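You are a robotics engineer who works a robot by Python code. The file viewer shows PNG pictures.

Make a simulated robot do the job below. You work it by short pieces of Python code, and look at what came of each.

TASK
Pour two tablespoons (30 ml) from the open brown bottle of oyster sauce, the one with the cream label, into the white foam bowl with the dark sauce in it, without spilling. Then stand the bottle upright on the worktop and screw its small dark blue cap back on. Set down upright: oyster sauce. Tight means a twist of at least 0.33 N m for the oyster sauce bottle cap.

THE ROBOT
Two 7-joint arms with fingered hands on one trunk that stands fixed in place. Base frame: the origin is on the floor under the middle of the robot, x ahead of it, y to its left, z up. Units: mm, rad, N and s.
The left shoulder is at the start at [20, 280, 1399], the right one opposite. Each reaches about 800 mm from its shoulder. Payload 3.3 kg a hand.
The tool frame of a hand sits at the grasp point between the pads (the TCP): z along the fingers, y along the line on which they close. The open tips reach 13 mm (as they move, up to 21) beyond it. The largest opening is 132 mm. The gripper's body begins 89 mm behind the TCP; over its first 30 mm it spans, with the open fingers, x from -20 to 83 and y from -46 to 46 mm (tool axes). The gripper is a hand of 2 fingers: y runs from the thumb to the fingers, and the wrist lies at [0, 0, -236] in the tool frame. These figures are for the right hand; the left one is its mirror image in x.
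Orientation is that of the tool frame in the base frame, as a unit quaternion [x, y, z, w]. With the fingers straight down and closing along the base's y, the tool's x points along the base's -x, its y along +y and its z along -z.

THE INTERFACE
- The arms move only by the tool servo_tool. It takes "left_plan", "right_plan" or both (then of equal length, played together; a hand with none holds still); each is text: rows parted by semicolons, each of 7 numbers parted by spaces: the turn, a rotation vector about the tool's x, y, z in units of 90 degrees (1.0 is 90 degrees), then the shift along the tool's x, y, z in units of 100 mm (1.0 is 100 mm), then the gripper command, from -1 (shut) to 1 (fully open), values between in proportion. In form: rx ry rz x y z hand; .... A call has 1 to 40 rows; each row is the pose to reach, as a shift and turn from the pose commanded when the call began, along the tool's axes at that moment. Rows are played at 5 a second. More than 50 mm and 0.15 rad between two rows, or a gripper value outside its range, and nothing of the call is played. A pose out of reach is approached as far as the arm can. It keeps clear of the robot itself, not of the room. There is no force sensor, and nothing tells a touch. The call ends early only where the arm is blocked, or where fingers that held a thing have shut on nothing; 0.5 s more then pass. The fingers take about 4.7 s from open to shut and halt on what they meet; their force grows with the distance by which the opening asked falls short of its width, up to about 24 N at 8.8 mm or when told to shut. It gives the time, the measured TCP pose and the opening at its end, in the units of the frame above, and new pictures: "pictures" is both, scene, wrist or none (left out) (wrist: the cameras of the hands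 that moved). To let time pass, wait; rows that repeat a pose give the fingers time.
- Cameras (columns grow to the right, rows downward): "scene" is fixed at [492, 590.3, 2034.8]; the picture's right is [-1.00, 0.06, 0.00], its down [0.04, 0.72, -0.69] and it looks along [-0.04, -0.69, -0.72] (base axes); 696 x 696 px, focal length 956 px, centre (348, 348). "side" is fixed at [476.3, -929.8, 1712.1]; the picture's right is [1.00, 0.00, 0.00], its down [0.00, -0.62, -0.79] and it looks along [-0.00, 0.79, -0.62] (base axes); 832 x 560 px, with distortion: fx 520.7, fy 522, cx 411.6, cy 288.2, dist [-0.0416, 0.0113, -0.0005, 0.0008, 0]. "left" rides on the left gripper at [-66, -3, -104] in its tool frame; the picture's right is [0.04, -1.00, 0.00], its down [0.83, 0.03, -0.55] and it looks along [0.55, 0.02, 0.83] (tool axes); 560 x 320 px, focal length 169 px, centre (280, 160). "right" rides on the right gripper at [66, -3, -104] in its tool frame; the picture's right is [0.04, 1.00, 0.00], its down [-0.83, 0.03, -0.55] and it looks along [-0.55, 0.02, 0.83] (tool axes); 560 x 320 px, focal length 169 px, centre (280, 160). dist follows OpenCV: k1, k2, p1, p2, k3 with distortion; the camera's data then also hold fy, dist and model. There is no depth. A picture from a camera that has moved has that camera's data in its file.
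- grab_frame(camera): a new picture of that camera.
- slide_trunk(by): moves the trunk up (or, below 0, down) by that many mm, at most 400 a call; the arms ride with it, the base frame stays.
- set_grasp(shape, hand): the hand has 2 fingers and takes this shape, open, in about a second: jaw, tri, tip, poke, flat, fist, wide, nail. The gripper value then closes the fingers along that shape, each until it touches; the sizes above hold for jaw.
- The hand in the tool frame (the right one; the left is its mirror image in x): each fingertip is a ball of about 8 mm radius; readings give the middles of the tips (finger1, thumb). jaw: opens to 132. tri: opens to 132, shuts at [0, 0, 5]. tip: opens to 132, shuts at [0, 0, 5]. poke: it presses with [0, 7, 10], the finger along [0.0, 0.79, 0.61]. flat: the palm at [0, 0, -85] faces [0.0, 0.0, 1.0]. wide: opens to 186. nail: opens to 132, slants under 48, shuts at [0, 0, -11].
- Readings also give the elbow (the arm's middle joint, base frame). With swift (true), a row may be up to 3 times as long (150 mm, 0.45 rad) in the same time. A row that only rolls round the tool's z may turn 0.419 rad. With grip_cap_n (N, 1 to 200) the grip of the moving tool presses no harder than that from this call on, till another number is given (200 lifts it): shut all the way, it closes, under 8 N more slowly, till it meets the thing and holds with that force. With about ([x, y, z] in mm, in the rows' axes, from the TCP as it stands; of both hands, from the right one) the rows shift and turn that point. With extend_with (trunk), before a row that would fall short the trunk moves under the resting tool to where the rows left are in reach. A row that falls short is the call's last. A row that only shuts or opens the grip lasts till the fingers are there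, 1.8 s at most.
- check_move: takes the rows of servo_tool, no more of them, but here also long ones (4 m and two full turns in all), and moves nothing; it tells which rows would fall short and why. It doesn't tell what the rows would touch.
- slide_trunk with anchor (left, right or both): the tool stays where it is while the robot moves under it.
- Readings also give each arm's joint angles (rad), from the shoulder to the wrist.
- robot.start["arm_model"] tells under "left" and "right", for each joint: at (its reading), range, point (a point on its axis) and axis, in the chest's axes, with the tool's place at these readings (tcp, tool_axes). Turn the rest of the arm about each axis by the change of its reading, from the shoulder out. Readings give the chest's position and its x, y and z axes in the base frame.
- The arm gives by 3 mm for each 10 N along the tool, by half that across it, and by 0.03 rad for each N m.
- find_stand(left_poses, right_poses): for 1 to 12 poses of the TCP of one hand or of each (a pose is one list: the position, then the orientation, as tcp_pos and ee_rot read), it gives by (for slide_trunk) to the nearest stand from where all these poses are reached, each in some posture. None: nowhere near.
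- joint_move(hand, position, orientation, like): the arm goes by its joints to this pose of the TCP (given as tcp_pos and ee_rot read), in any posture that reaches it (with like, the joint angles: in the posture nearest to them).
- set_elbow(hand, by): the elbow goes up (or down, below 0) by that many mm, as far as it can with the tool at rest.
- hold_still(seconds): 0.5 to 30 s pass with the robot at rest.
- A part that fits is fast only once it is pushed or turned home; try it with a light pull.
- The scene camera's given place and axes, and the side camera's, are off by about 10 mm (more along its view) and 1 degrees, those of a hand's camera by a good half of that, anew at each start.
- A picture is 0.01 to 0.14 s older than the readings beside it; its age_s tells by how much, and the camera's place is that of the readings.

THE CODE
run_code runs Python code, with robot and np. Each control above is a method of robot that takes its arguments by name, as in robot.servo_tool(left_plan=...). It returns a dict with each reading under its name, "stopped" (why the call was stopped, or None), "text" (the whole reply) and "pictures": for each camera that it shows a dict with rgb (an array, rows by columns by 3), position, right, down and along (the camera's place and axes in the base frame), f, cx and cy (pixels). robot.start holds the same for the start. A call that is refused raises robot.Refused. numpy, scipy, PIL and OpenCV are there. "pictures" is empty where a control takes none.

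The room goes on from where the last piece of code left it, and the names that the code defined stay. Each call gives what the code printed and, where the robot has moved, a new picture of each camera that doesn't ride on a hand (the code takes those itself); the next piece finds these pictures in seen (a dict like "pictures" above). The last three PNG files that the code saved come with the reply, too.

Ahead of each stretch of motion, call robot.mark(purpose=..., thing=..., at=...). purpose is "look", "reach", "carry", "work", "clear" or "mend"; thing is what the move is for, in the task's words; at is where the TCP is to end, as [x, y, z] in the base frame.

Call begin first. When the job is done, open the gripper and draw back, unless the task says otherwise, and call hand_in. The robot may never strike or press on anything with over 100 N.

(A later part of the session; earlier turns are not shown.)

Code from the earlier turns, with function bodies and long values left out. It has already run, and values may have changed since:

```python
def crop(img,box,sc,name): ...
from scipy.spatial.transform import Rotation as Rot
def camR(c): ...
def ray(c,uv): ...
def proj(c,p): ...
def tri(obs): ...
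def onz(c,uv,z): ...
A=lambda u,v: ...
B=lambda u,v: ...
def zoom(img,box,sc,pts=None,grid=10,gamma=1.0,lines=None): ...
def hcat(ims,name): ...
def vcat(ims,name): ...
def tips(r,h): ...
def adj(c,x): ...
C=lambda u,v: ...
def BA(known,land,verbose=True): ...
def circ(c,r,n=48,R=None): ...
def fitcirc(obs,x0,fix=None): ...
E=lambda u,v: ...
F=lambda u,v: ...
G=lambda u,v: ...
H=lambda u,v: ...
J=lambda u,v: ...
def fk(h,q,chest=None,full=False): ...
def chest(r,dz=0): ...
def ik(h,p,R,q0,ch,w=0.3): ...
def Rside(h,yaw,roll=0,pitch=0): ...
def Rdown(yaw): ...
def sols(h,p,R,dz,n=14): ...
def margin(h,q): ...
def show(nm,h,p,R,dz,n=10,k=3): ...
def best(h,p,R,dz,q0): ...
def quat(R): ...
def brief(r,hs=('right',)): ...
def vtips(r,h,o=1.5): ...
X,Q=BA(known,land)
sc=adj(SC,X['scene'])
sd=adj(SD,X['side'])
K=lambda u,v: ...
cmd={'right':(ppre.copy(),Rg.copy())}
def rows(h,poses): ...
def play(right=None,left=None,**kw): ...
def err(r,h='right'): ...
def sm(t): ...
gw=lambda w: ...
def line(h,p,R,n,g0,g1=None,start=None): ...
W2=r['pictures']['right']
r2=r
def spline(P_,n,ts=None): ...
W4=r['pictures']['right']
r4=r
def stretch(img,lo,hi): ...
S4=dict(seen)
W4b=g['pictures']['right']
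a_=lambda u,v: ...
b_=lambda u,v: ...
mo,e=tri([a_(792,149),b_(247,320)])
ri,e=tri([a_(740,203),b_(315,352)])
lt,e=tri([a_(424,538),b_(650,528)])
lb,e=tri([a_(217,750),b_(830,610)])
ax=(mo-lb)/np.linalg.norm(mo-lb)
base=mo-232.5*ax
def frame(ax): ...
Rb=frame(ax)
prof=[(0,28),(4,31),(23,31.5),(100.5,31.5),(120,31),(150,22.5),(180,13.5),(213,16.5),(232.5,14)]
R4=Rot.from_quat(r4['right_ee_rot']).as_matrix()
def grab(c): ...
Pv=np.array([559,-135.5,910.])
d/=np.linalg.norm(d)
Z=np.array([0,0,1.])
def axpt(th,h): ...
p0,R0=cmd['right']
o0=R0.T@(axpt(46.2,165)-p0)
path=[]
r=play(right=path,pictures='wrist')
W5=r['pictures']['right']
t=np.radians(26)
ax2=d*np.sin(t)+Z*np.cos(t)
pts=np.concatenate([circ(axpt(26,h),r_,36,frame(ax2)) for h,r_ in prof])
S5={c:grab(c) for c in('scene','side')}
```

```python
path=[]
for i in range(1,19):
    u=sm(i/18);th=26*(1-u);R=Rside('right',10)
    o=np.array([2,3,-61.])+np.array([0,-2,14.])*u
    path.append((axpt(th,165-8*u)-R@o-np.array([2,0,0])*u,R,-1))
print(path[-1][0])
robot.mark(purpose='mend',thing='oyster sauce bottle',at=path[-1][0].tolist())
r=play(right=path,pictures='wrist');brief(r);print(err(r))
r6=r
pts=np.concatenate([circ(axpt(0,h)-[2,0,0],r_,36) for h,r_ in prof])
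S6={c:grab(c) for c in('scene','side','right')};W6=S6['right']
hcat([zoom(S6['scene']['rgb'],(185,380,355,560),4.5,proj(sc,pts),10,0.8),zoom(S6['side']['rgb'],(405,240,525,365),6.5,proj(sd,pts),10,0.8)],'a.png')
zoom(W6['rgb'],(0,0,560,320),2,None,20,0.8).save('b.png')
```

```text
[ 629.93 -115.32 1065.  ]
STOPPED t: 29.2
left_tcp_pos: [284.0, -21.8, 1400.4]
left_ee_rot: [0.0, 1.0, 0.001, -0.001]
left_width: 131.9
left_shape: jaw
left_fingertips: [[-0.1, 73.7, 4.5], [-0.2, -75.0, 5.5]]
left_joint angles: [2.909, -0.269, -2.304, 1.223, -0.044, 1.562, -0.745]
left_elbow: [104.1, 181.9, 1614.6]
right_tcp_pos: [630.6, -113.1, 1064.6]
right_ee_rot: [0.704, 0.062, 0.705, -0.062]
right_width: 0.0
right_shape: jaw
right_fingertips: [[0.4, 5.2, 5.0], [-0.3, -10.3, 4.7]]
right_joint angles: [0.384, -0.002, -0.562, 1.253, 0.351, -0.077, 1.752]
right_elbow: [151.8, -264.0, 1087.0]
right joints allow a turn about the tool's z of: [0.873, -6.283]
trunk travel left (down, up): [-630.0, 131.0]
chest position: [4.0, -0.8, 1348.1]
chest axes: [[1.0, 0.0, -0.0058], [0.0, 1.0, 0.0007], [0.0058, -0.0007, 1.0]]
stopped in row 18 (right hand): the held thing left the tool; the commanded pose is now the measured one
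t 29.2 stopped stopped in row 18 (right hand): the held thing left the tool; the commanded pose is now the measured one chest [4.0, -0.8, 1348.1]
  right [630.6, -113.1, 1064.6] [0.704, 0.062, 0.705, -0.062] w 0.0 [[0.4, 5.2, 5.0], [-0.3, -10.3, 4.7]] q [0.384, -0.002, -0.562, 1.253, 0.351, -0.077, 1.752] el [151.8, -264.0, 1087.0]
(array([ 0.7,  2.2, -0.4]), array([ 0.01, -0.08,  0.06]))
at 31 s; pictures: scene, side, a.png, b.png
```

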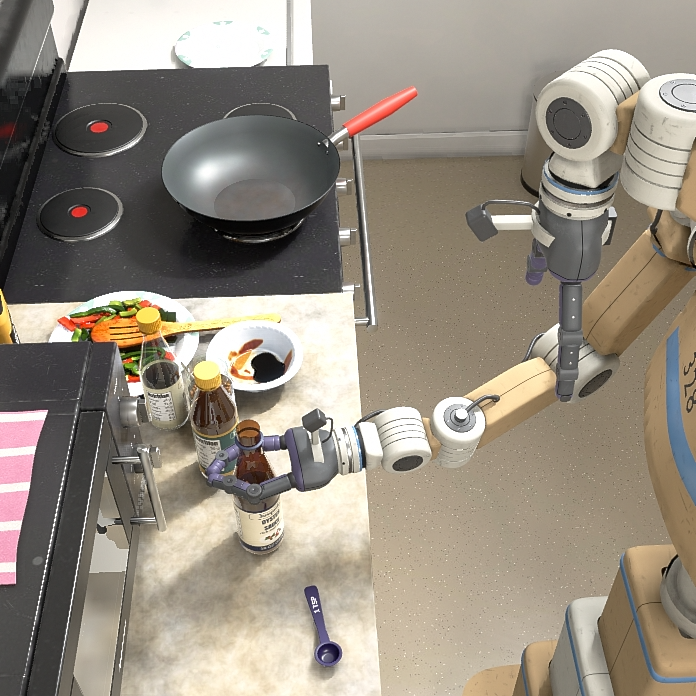

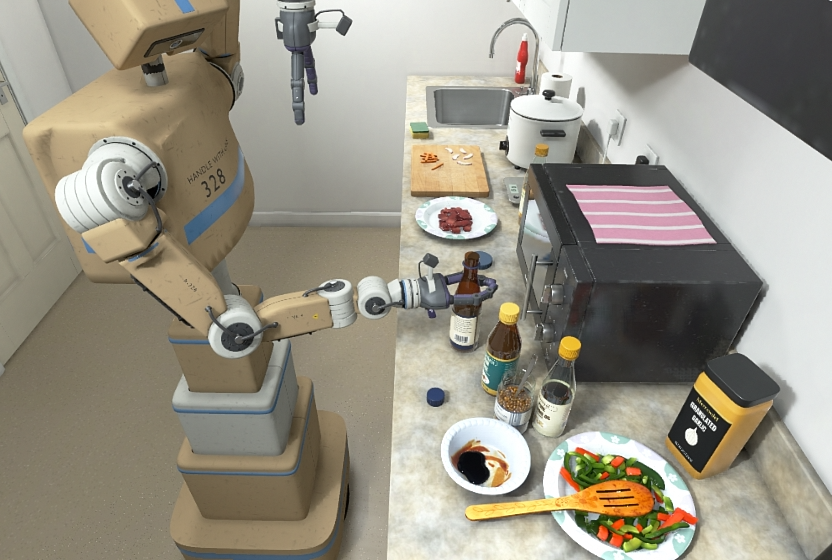

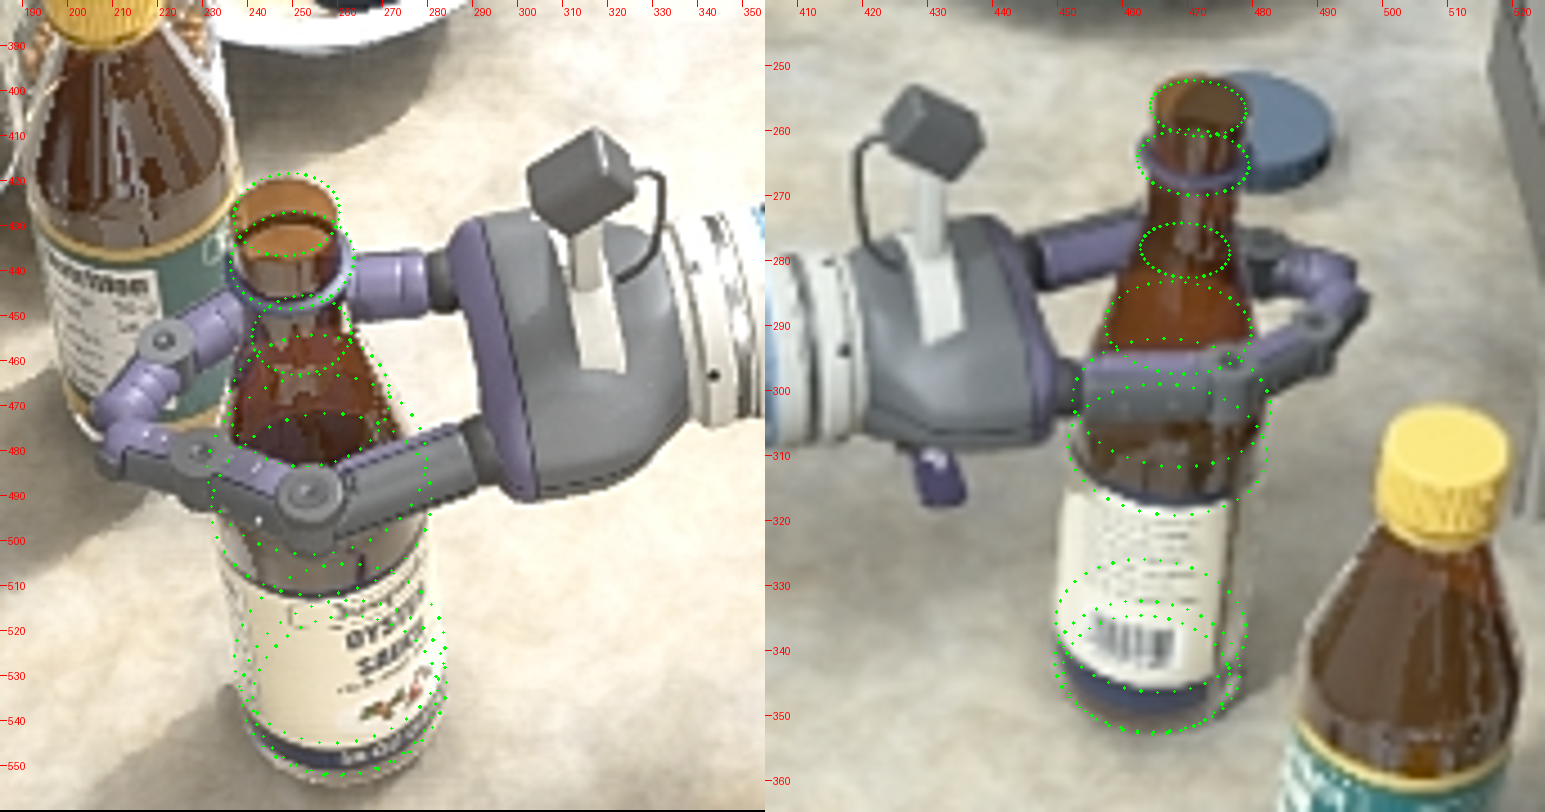

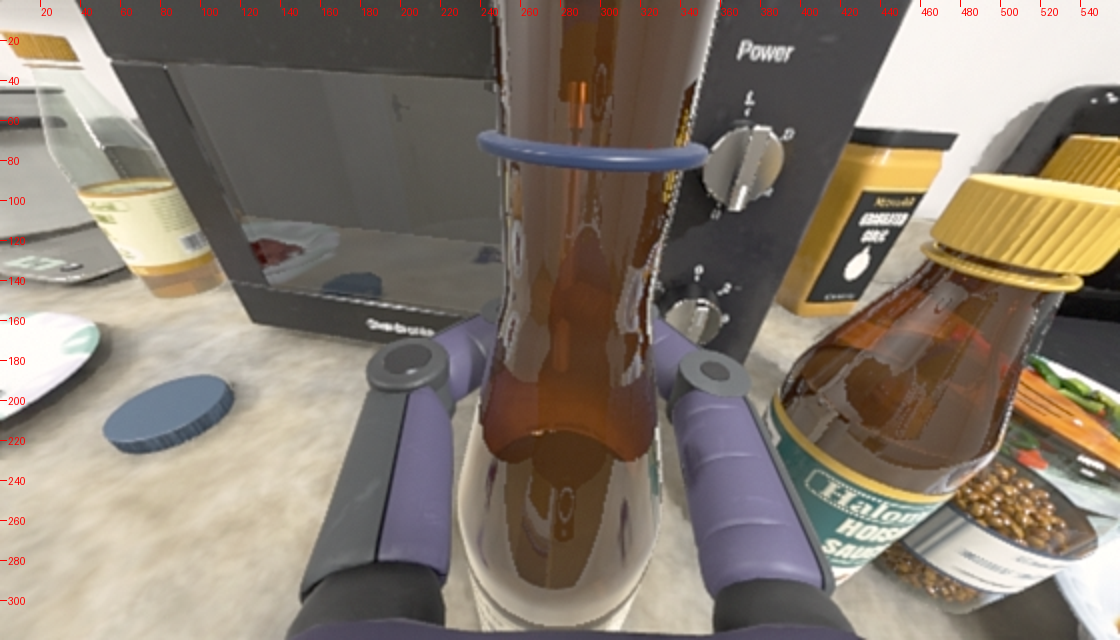

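```python
def resync(r,h): cmd[h]=(np.array(r[h+'_tcp_pos'],float),Rot.from_quat(r[h+'_ee_rot']).as_matrix())
resync(r6,'right')
def toolcam(W,r,h='right'):
    c=adj(W,X[h]);R=Rot.from_quat(r[h+'_ee_rot']).as_matrix();c=dict(c)
    c['position']=R.T@(c['position']-r[h+'_tcp_pos'])
    for k in('right','down','along'):c[k]=R.T@c[k]
    return c
tc=toolcam(W2,r2)
def onx(uv,x):
    o,d_=ray(tc,uv);return (o+d_*(x-o[0])/d_[0]).round(1)
z35=lambda u,v:(120+u/3.5,v/3.5)
for nm,L in [('open88',[z35(258,540),z35(100,672),z35(902,564),z35(1027,701)]),('grip',[z35(363,543),z35(172,650),z35(841,553),z35(978,683)]),('shut',[z35(477,543),z35(294,628),z35(700,543),z35(856,652)]),('shut2',[(402/2,357/2),(714/2,371/2)])]:
    print(nm,[onx(uv,10.5)[1:] for uv in L])
print('prox base edges',[onx(uv,0)[1:] for uv in [(303/2,590/2),(446/2,572/2),(706/2,595/2),(833/2,590/2)]])
print('prox top edges',[onx(uv,0)[1:] for uv in [(450/2,420/2),(675/2,410/2)]])
w6=adj(W6,X['right'])
print(fitcirc([(w6,(477/2,140/2)),(w6,(520/2,151/2)),(sc,(185+226/4.5,380+262/4.5)),(sc,(185+354/4.5,380+262/4.5)),(sc,(185+290/4.5,380+315/4.5)),(sd,(405+(1139-765)/6.5,240+162/6.5)),(sd,(405+(1250-765)/6.5,240+165/6.5)),(sd,(405+(1195-765)/6.5,240+192/6.5))][2:],[584,-122,1123,16.5]))
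pts=np.concatenate([circ([584,-122.5,910+h],r_,36) for h,r_ in prof+[(120,27)]])
hcat([zoom(W6['rgb'],(200,0,380,320),3.5,None,10,0.8),zoom(W6['rgb'],(200,0,380,320),3.5,proj(w6,pts),10,0.8)],'a.png')
```

```text
open88 [array([-51.8, -22.8]), array([-57.5, -53.3]), array([ 55.8, -21. ]), array([ 56.7, -52. ])]
grip [array([-35. , -22.2]), array([-51.4, -49.1]), array([ 46.3, -18.3]), array([ 52.1, -49.1])]
shut [array([-16.5, -20.6]), array([-38.1, -43.9]), array([ 21.8, -17.2]), array([ 38., -44.])]
shut2 [array([-39.7, -43.4]), array([ 34.5, -43.7])]
prox base edges [array([-40.4, -84.9]), array([-20. , -82.2]), array([ 20.8, -84.4]), array([ 41.8, -83.4])]
prox top edges [array([-27.4, -52.5]), array([ 26.7, -46.9])]
(array([ 584.3, -122.7, 1123.3,   16.9]), array([ 0.3,  0.1,  0. , -0.2, -0.4,  0.1]))
at 31 s; pictures: a.png
```

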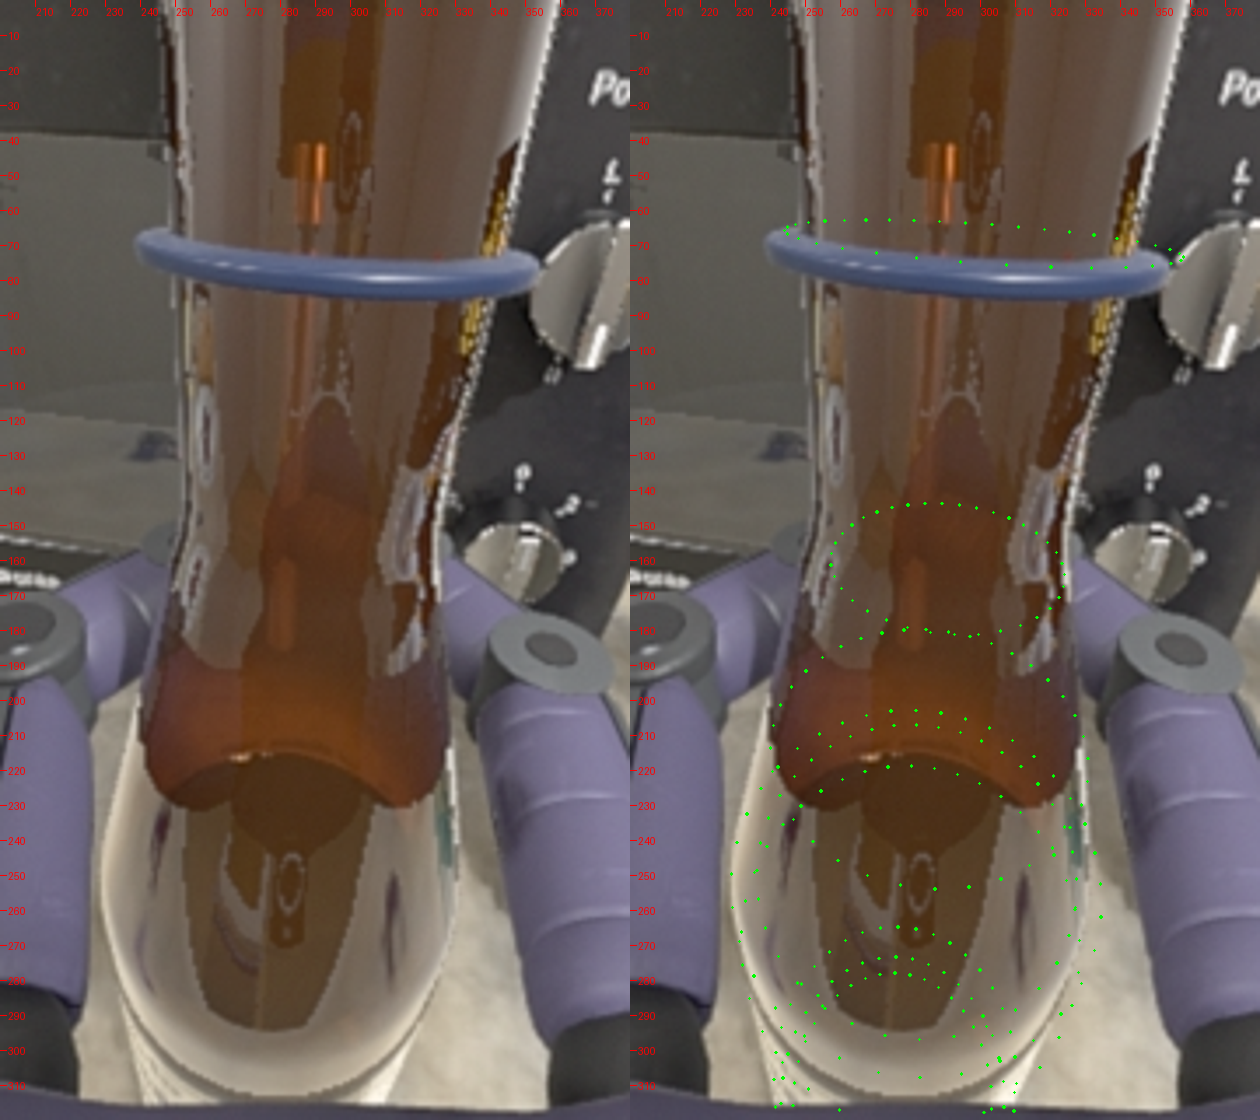

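```python
Rg=Rside('right',10);p0=cmd['right'][0]
pg=np.array([584.2,-121.8,992.])+50*Rg[:,2]
robot.mark(purpose='mend',thing='oyster sauce bottle',at=pg.tolist())
path=[(p0,Rg,gw(50))]+line('right',pg,Rg,7,gw(50),start=(p0,Rg))+[(pg,Rg,-1),(pg,Rg,-1),(pg,Rg,-1)]
r=play(right=path,pictures='wrist');brief(r);print(err(r))
W7=r['pictures']['right'];r7=r
r=robot.hold_still(seconds=1.0);brief(r);W7b=grab('right')
vcat([zoom(W['rgb'],(0,0,560,320),2,None,20,0.8) for W in (W7,W7b)],'a.png')
```

```text
t 36.1 stopped None chest [4.4, -0.8, 1348.1]
  right [632.8, -115.0, 992.9] [0.704, 0.062, 0.705, -0.062] w 10.6 [[0.2, 2.3, -0.5], [0.0, -9.3, 2.0]] q [0.445, -0.093, -0.517, 0.831, 0.339, 0.25, 1.803] el [167.2, -241.0, 1096.7]
(array([-0.6, -1.9,  0.9]), array([ 0.01, -0.08,  0.06]))
t 37.1 stopped None chest [4.4, -0.8, 1348.1]
  right [632.8, -115.0, 992.8] [0.704, 0.062, 0.704, -0.062] w 10.6 [[0.2, 2.3, -0.5], [0.0, -9.3, 2.0]] q [0.445, -0.093, -0.517, 0.831, 0.339, 0.25, 1.803] el [167.2, -241.0, 1096.7]
at 37 s; pictures: scene, side, a.png
```

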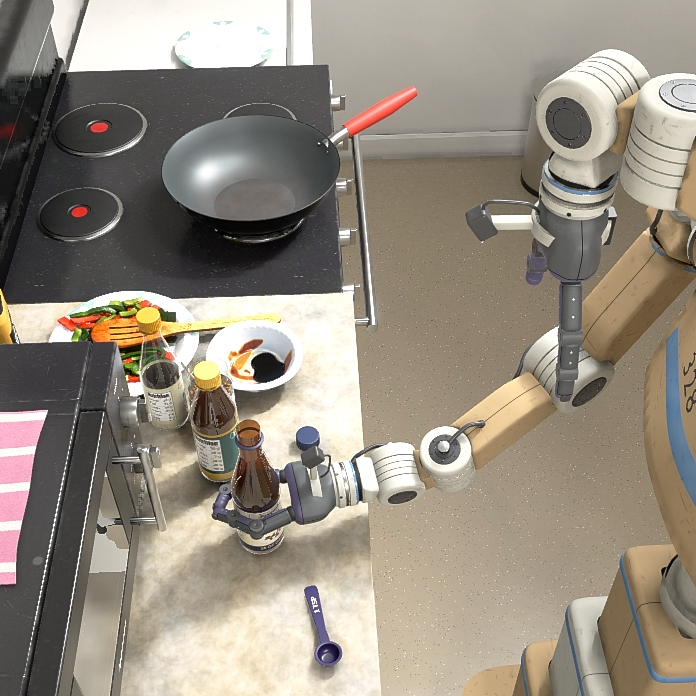

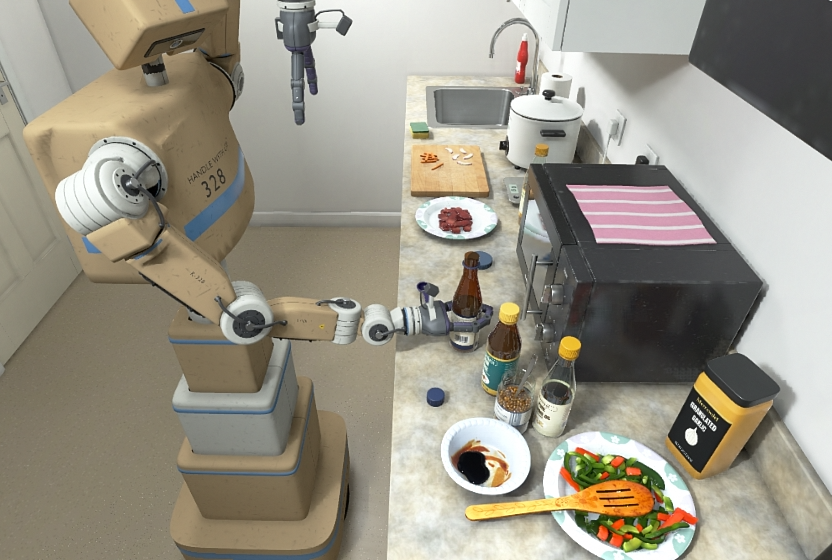

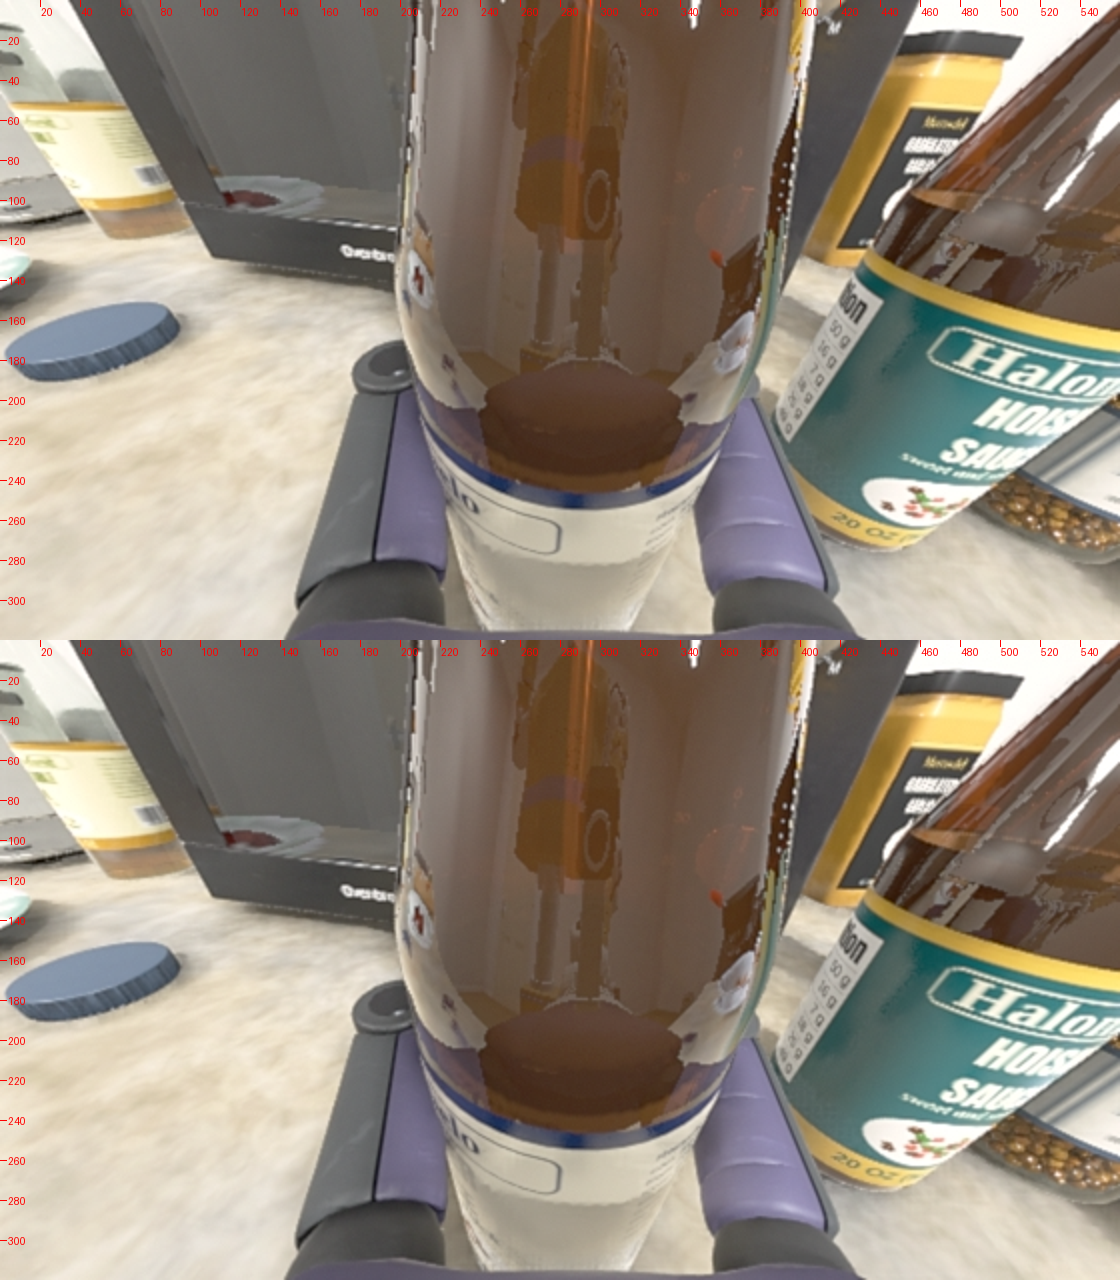

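```python
def labeledge(W,cols=(240,260,280,300,320,335)):
    im=W['rgb'].astype(float);out=[]
    for u in cols:
        g=im[:,u-1:u+2,1].mean(1);dg=np.diff(g);i=int(np.argmax(dg[180:312]))+180
        w=np.clip(dg[i-2:i+3],0,None);out.append(round(float((w*np.arange(i-2,i+3)).sum()/w.sum()+1),2))
    return out
robot.mark(purpose='carry',thing='oyster sauce bottle',at=(pg+[0,0,15]).tolist())
r=play(right=line('right',pg+[0,0,15],Rg,5,-1),pictures='wrist');brief(r);print(err(r))
W8=r['pictures']['right'];r8=r
r=robot.hold_still(seconds=1.5);brief(r);W8b=grab('right')
for W in (W7b,W8,W8b):print(labeledge(W))
vcat([zoom(W['rgb'],(0,0,560,320),2,None,20,0.8) for W in (W8,W8b)],'a.png')
```

```text
t 38.6 stopped None chest [5.9, -1.1, 1348.1]
  right [633.0, -116.1, 1006.9] [0.705, 0.061, 0.704, -0.062] w 10.6 [[0.2, 2.3, -0.5], [0.0, -9.3, 2.0]] q [0.414, -0.066, -0.524, 0.955, 0.335, 0.168, 1.787] el [157.7, -246.5, 1095.1]
(array([-0.4, -3. , -0.1]), array([ 0.07,  0.09, -0.02]))
t 40.1 stopped None chest [5.8, -1.2, 1348.1]
  right [632.9, -116.0, 1006.6] [0.705, 0.06, 0.704, -0.063] w 10.6 [[0.2, 2.3, -0.5], [0.0, -9.3, 2.0]] q [0.414, -0.066, -0.524, 0.953, 0.335, 0.168, 1.787] el [157.7, -246.5, 1095.1]
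[241.37, 250.19, 254.2, 254.94, 251.71, 245.82]
[247.64, 256.58, 260.48, 260.8, 256.97, 250.48]
[247.68, 256.67, 260.58, 260.83, 257.01, 250.52]
at 40 s; pictures: scene, side, a.png
```

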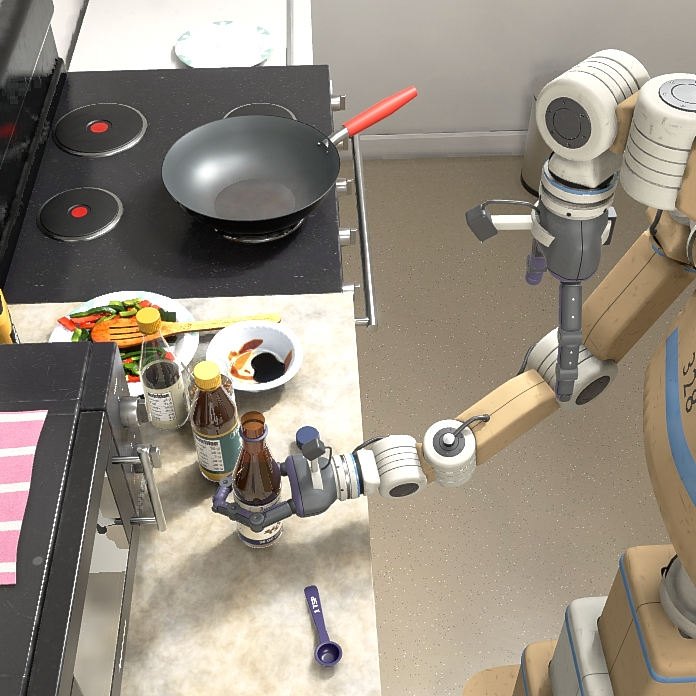

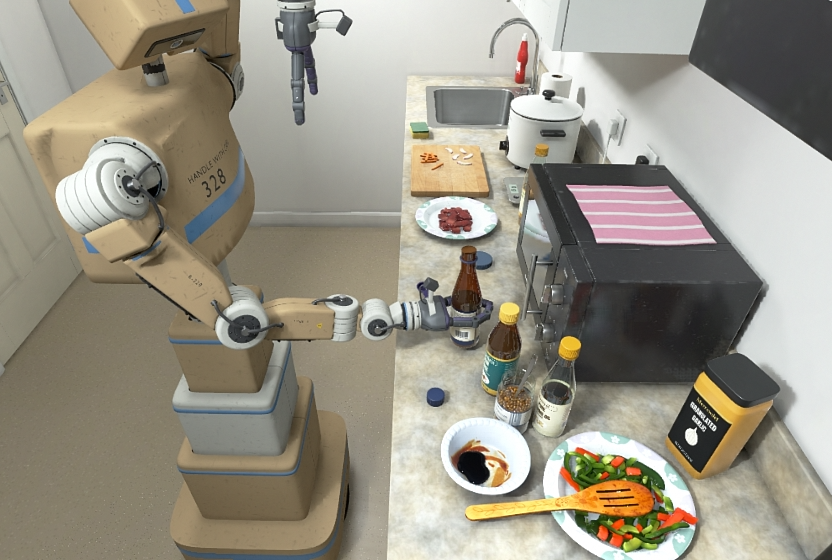

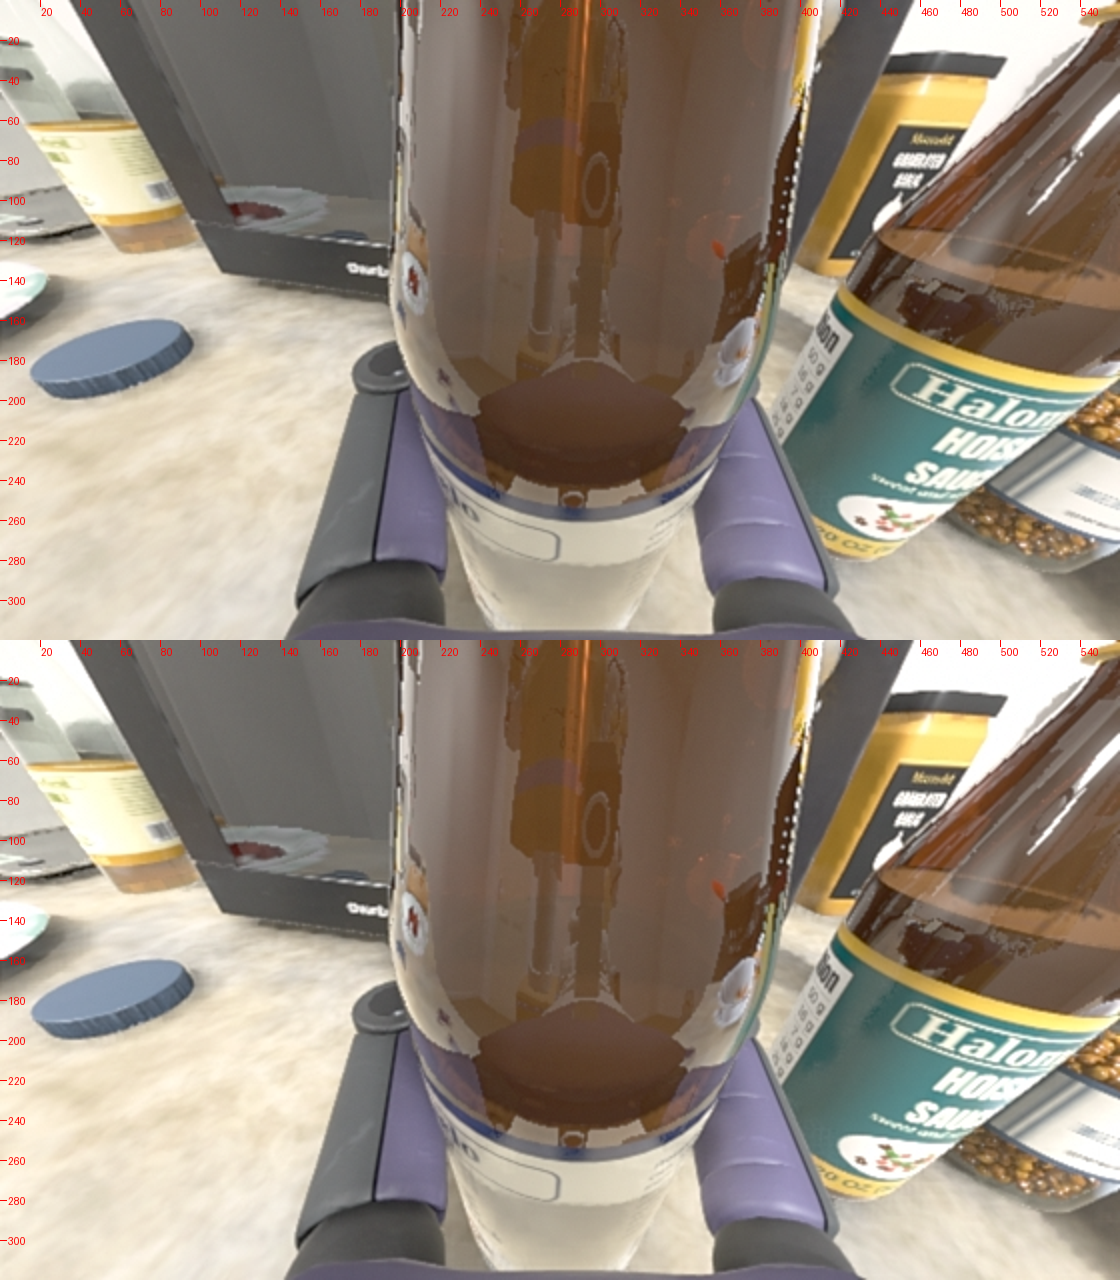

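```python
AXO=np.array([0,0,-51.]);LIP=np.array([150,-13,-55.]);BOWL=np.array([598,-425.])
def gp(c,yaw,th):
    R=Rside('right',yaw,-th);return (np.array(c)-R@AXO,R,-1)
def lp(lip,yaw,th):
    R=Rside('right',yaw,-th);return (np.array(lip)-R@LIP,R,-1)
for th,z in ((70,1025),(80,1002),(90,990)):
    p,R,_=lp([592,-432,z],-40,th);print(th,p+R@AXO,best('right',p,R,-50,[0.1,0.2,-0.1,1.5,0.8,-0.2,0.3]))
c0=cmd['right'][0]+cmd['right'][1]@AXO
wp=[np.r_[c0,10,0],[535,-175,1045,4,0],[500,-290,1062,-10,0],[492,-430,1062,-28,8],[500,-535,1025,-40,40]]
path=[gp(v[:3],v[3],v[4]) for v in spline(wp,26,[0,0.17,0.40,0.66,1])]
print(robot.check_move(right_plan=rows('right',path))['text'])
robot.mark(purpose='carry',thing='oyster sauce bottle',at=path[-1][0].tolist())
r=play(right=path,pictures='wrist');brief(r);print(err(r))
W9=r['pictures']['right'];r9=r;print(labeledge(W9))
zoom(W9['rgb'],(0,0,560,320),2,None,20,0.8).save('a.png')
```

```text
70 [ 501.6  -545.95  985.91] (array([ 0.32,  0.28, -0.14,  0.87,  0.71,  0.1 ,  0.84]), 0.0, 0.68)
80 [ 498.66 -549.46  988.76] (array([ 0.31,  0.29, -0.14,  0.9 ,  0.71,  0.08,  0.67]), 0.0, 0.69)
90 [ 498.65 -549.48 1003.  ] (array([ 0.28,  0.31, -0.15,  1.  ,  0.71,  0.01,  0.47]), 0.0, 0.72)
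every row is in reach
right fingertips at the last pose, as now bent (base frame): [[537.0, -571.0, 1027.0], [544.0, -566.0, 1020.0]]
t 46.2 stopped None chest [4.2, -2.0, 1347.5]
  right [538.8, -570.7, 1026.7] [0.707, 0.0, 0.54, 0.456] w 10.5 [[0.2, 2.3, -0.5], [0.0, -9.3, 2.0]] q [0.232, 0.365, -0.248, 1.189, 0.796, -0.143, 1.311] el [110.3, -377.4, 1085.5]
(array([-0.3, -2.9,  1.7]), array([-0.13,  0.13, -0.18]))
[248.24, 256.97, 260.69, 260.74, 256.86, 250.19]
at 46 s; pictures: scene, side, a.png
```

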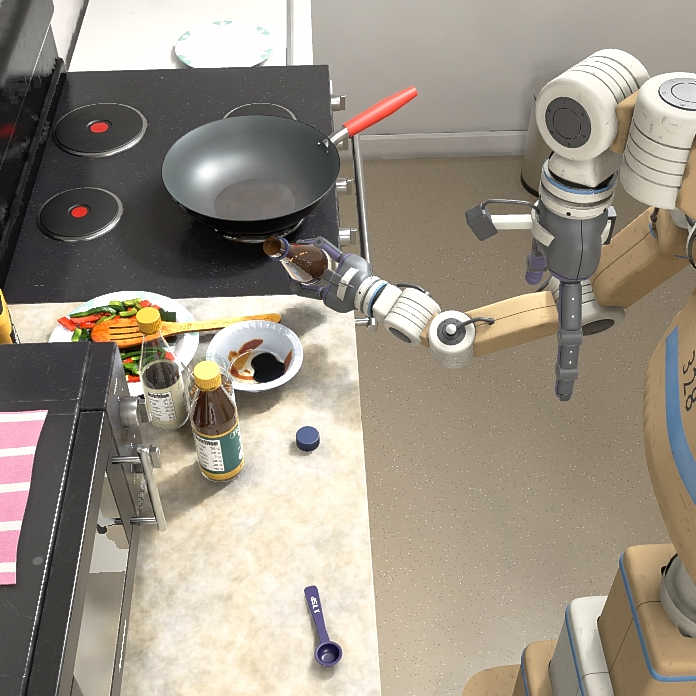

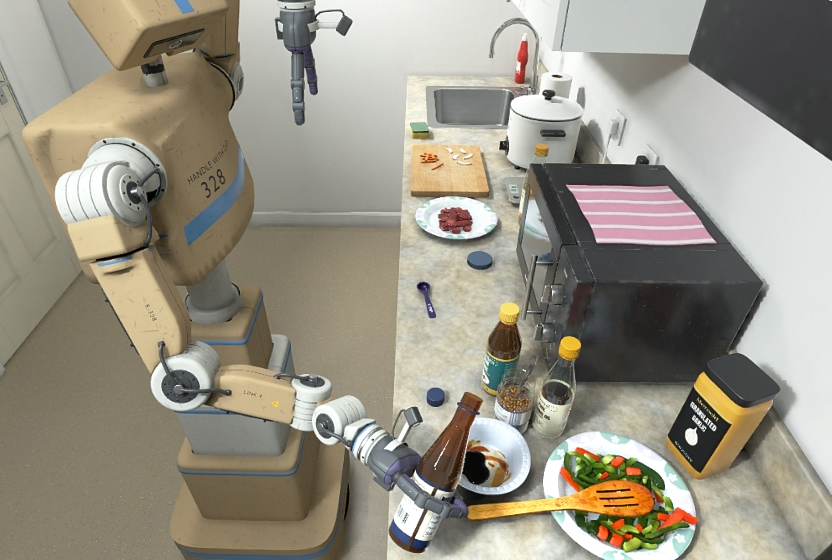

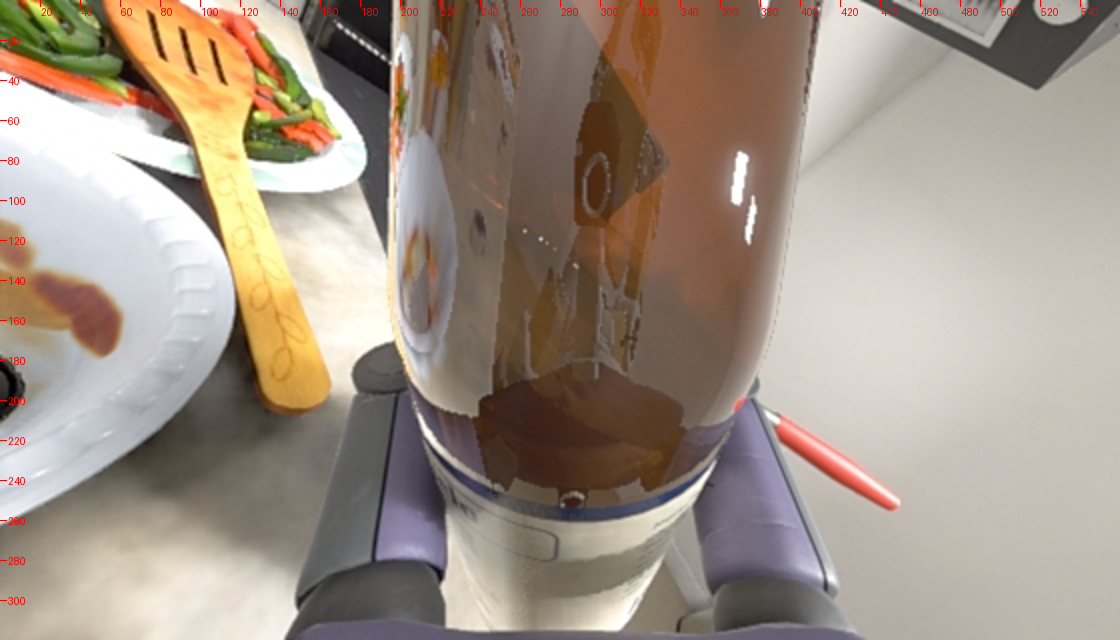

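```python
S9=dict(seen)
R9=Rot.from_quat(r9['right_ee_rot']).as_matrix();p9=np.array(r9['right_tcp_pos'])
def bottlepts(p,R,pr=prof,n=36,o=np.array([-83,0,-51.]),a=np.array([1,0,-0.025])):
    a=R@(a/np.linalg.norm(a));return np.concatenate([circ(p+R@o+h*a,r_,n,frame(a)) for h,r_ in pr])
pts=bottlepts(p9,R9)
hcat([zoom(S9['side']['rgb'],(380,385,500,558),6,None,10,0.7),zoom(S9['side']['rgb'],(380,385,500,558),6,proj(sd,pts),10,0.7)],'a.png')
vcat([zoom(S9['scene']['rgb'],(255,225,355,305),7,None,10,0.7),zoom(S9['scene']['rgb'],(255,225,355,305),7,proj(sc,pts),10,0.7)],'b.png')
def redness(im,lo=0.0,hi=0.06):
    l=(np.asarray(im)/255.)**2.2;x=l[...,0]-1.3*l[...,1];return np.repeat((((x-lo)/(hi-lo))*255).clip(0,255)[...,None],3,2)
hcat([zoom(stretch(W9['rgb'],20,150),(190,40,410,260),3.5),zoom(redness(W9['rgb'],0,0.1),(190,40,410,260),3.5)],'c.png')
```

```text
at 46 s; pictures: a.png, b.png, c.png
```

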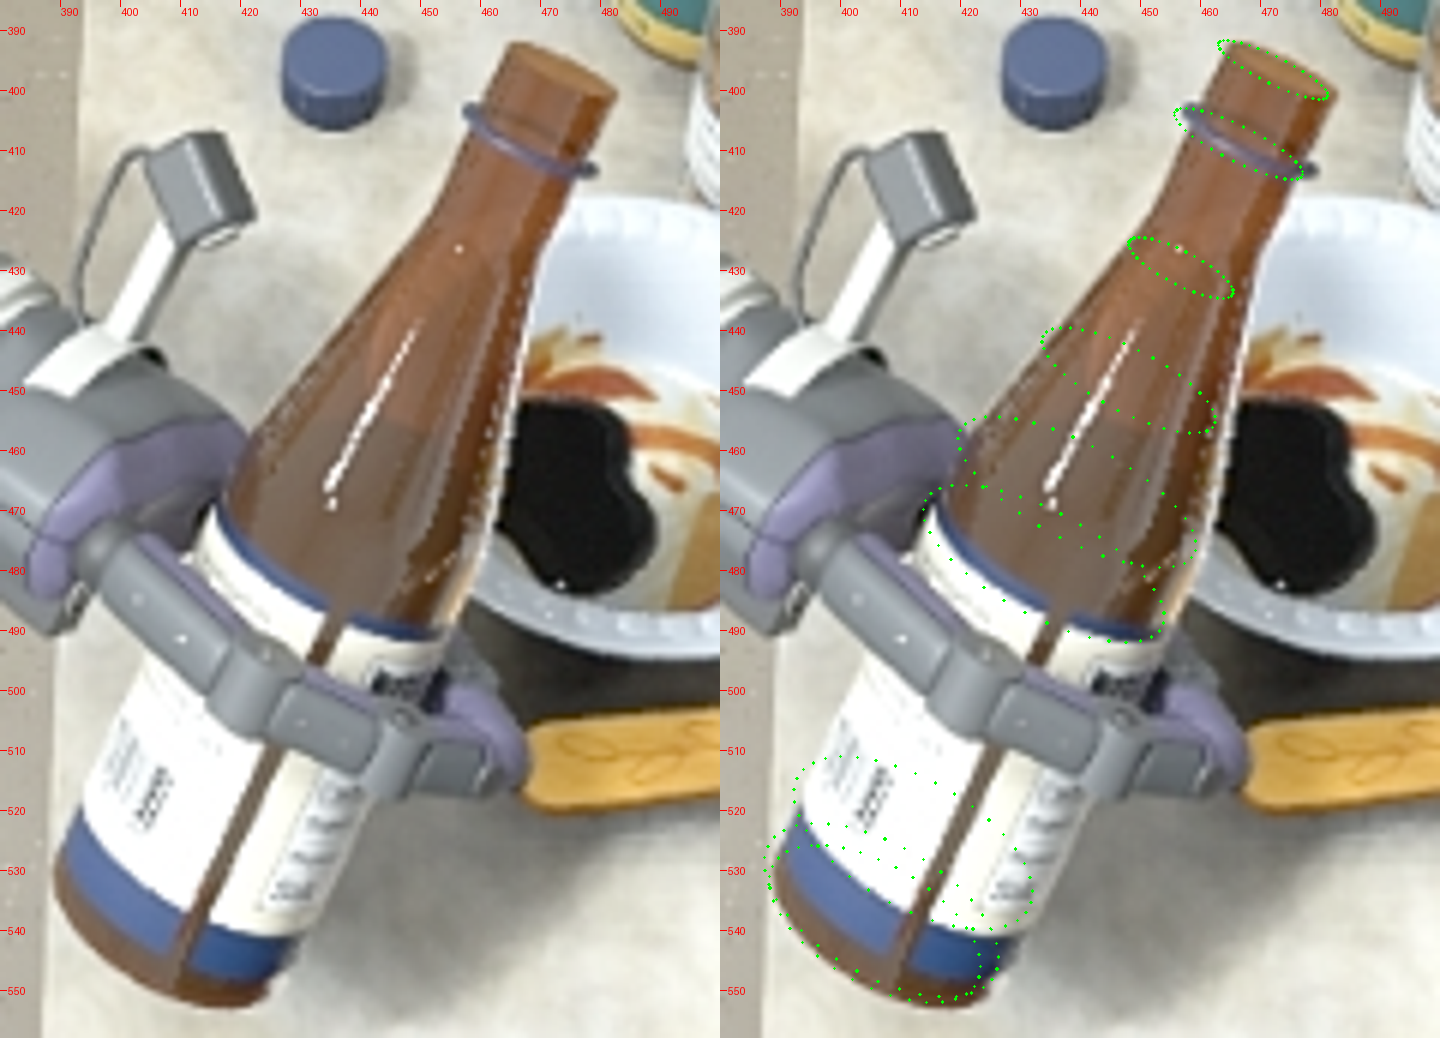

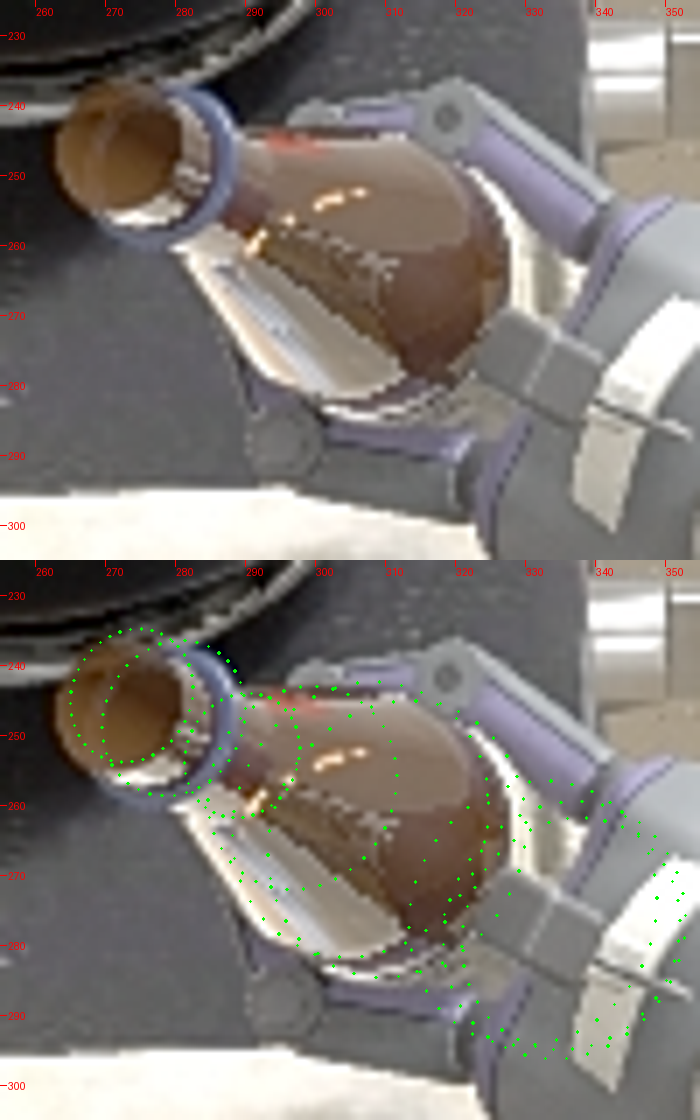

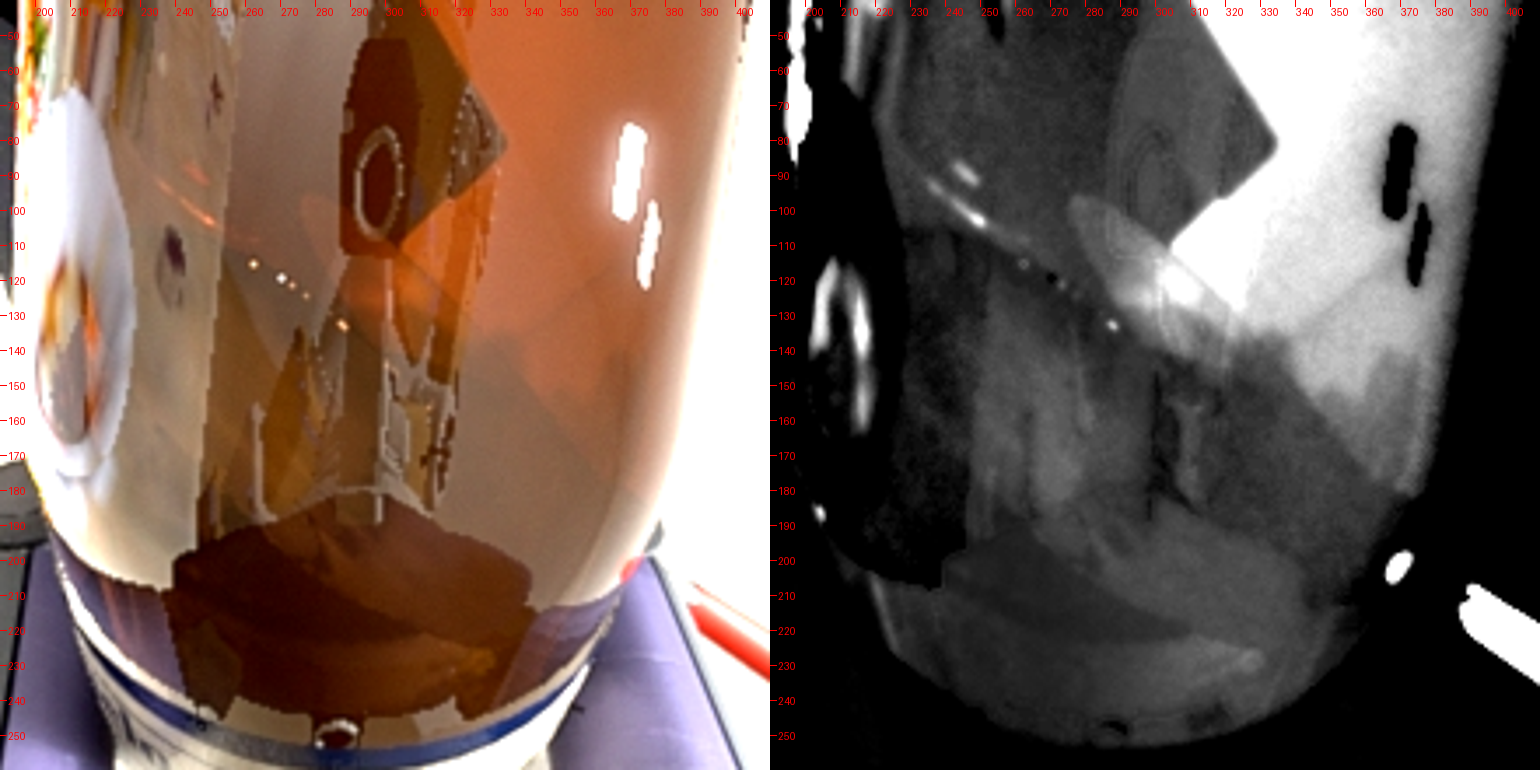

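```python
w9=adj(W9,X['right'])
s9=lambda u,v:(sd,(380+u/6,385+v/6))
mo,e=tri([s9(562,70),(sc,(255+119/7,225+148/7))]);print('mouth',mo,e,R9.T@(mo-p9))
def silfit(sil,base,ax_):
    out=[]
    for c,uv in sil:
        o,d_=ray(c,uv);n=np.cross(d_,ax_);n/=np.linalg.norm(n)
        t=np.linalg.lstsq(np.c_[d_,-ax_],base-o,rcond=None)[0]
        out.append((round(t[1],1),round(float(n@(o-base)),1)))
    return out
base9=p9+R9@np.array([-83,0.5,-49.]);ax9=(mo-base9)/np.linalg.norm(mo-base9);print(np.degrees(np.arccos(ax9[2])),np.linalg.norm(mo-base9))
print(silfit([s9(507,45),s9(480,100),s9(462,145),s9(432,210),s9(370,290),s9(300,375),s9(250,437),s9(200,535),s9(110,735),s9(58,850)],base9,ax9))
print(silfit([s9(619,95),s9(592,152),s9(565,200),s9(540,262),s9(530,350),s9(515,450),s9(490,560),s9(450,640),s9(360,810),s9(290,960)],base9,ax9))
def rout(h): return np.interp(h,[0,4,116,122,184,232.5],[28,31,31,30.3,13.3,13.3])
def make(wall):
    hs=np.arange(4,232.5,0.5)+0.25;rs=rout(hs)-wall
    def V(th,lev):  # lev: level above the base centre
        t=np.radians(max(th,0.01));y=np.clip((lev-hs*np.cos(t))/np.sin(t)/rs,-1,1)
        return (rs**2*(np.arcsin(y)+y*np.sqrt(1-y*y)+np.pi/2)).sum()*0.5/1000
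    def Vmax(th):
        t=np.radians(th);return V(th,np.max((hs*np.cos(t)-rs*np.sin(t))[hs>150]))
    return V,Vmax
def hits(c,uv,base,ax_,wall):
    o,d_=ray(c,uv);t0=(base+ax_*120-o)@d_;ts=np.arange(t0-150,t0+150,0.05);q=o+ts[:,None]*d_;h=(q-base)@ax_
    rr=np.linalg.norm(q-base-h[:,None]*ax_,axis=1);ins=np.where((rr<rout(h)-wall)&(h>0)&(h<233)&(ts>0))[0]
    return (q[ins[0]],q[ins[-1]]) if len(ins) else (np.full(3,np.nan),)*2
for wall in (1.5,3):
    V,Vmax=make(wall)
    zs=[hits(w9,uv,base9,ax9,wall)[1][2]-base9[2] for uv in [(235,93),(249.5,102.5),(262,115),(270,119.5),(287.5,133),(345,155),(362,174)]]
    zs2=[hits(*s9(u,v),base9,ax9,wall)[1][2]-base9[2] for u,v in [(365,422),(400,425),(425,432),(475,480)]]
    zs3=[hits(w6,uv,np.array([584.2,-121.5,910]),Z,wall)[1][2]-910 for uv in [(256,228),(268,217),(283,215),(298,220),(308,229)]]
    zs4=[hits(sd,J(u,v)[1],np.array([639.5,-115,910]),Z,wall)[1][2]-910 for u,v in [(700,495),(790,476),(860,495)]]
    print(wall,np.round(zs,1),np.round(zs2,1),np.round(zs3,1),np.round(zs4,1))
    th=np.degrees(np.arccos(ax9[2]))
    print(' V',V(th,np.median(zs)),V(th,np.median(zs2)),V(0,np.median(zs3)),V(0,np.median(zs4)),[(t,round(Vmax(t))) for t in range(72,90,1)])
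```

```text
mouth [ 560.2 -458.9 1138.9] [0.1, 0.1] [149.73  -3.43 -55.82]
41.17474596514532 232.8621504328884
[(np.float64(232.3), -14.2), (np.float64(217.7), -14.5), (np.float64(206.1), -13.9), (np.float64(188.8), -13.8), (np.float64(164.7), -19.1), (np.float64(138.5), -25.6), (np.float64(119.3), -30.1), (np.float64(92.1), -31.1), (np.float64(37.1), -30.4), (np.float64(5.0), -30.1)]
[(np.float64(233.5), 14.2), (np.float64(218.5), 14.2), (np.float64(205.4), 13.2), (np.float64(189.4), 14.1), (np.float64(169.6), 20.6), (np.float64(146.6), 27.4), (np.float64(120.3), 33.0), (np.float64(98.4), 32.6), (np.float64(50.9), 30.7), (np.float64(9.5), 31.0)]
1.5 [ 86.1  84.9  82.8  83.1  83.4  98.7 100. ] [79.8 80.8 81.8 84.9] [ 98.7 106.4 107.7 106.9 104.3] [110.3 112.1 112.6]
 V 295.9403880160766 283.5317276899902 280.23202819561794 295.26886873294376 [(72, 405), (73, 401), (74, 395), (75, 388), (76, 380), (77, 371), (78, 359), (79, 345), (80, 328), (81, 307), (82, 285), (83, 262), (84, 239), (85, 214), (86, 190), (87, 166), (88, 142), (89, 118)]
3 [ 86.8  85.6  83.3  83.7  83.9  99.  100.4] [81.3 82.2 83.3 88.1] [101.2 108.4 109.6 108.9 106.7] [112.1 113.3 114. ]
 V 268.556758513722 260.1304573196923 257.3844029233046 269.6994461253766 [(72, 367), (73, 364), (74, 360), (75, 355), (76, 349), (77, 342), (78, 333), (79, 322), (80, 308), (81, 291), (82, 271), (83, 250), (84, 228), (85, 206), (86, 183), (87, 160), (88, 137), (89, 114)]
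at 46 s; pictures: none, as the robot has not moved
```

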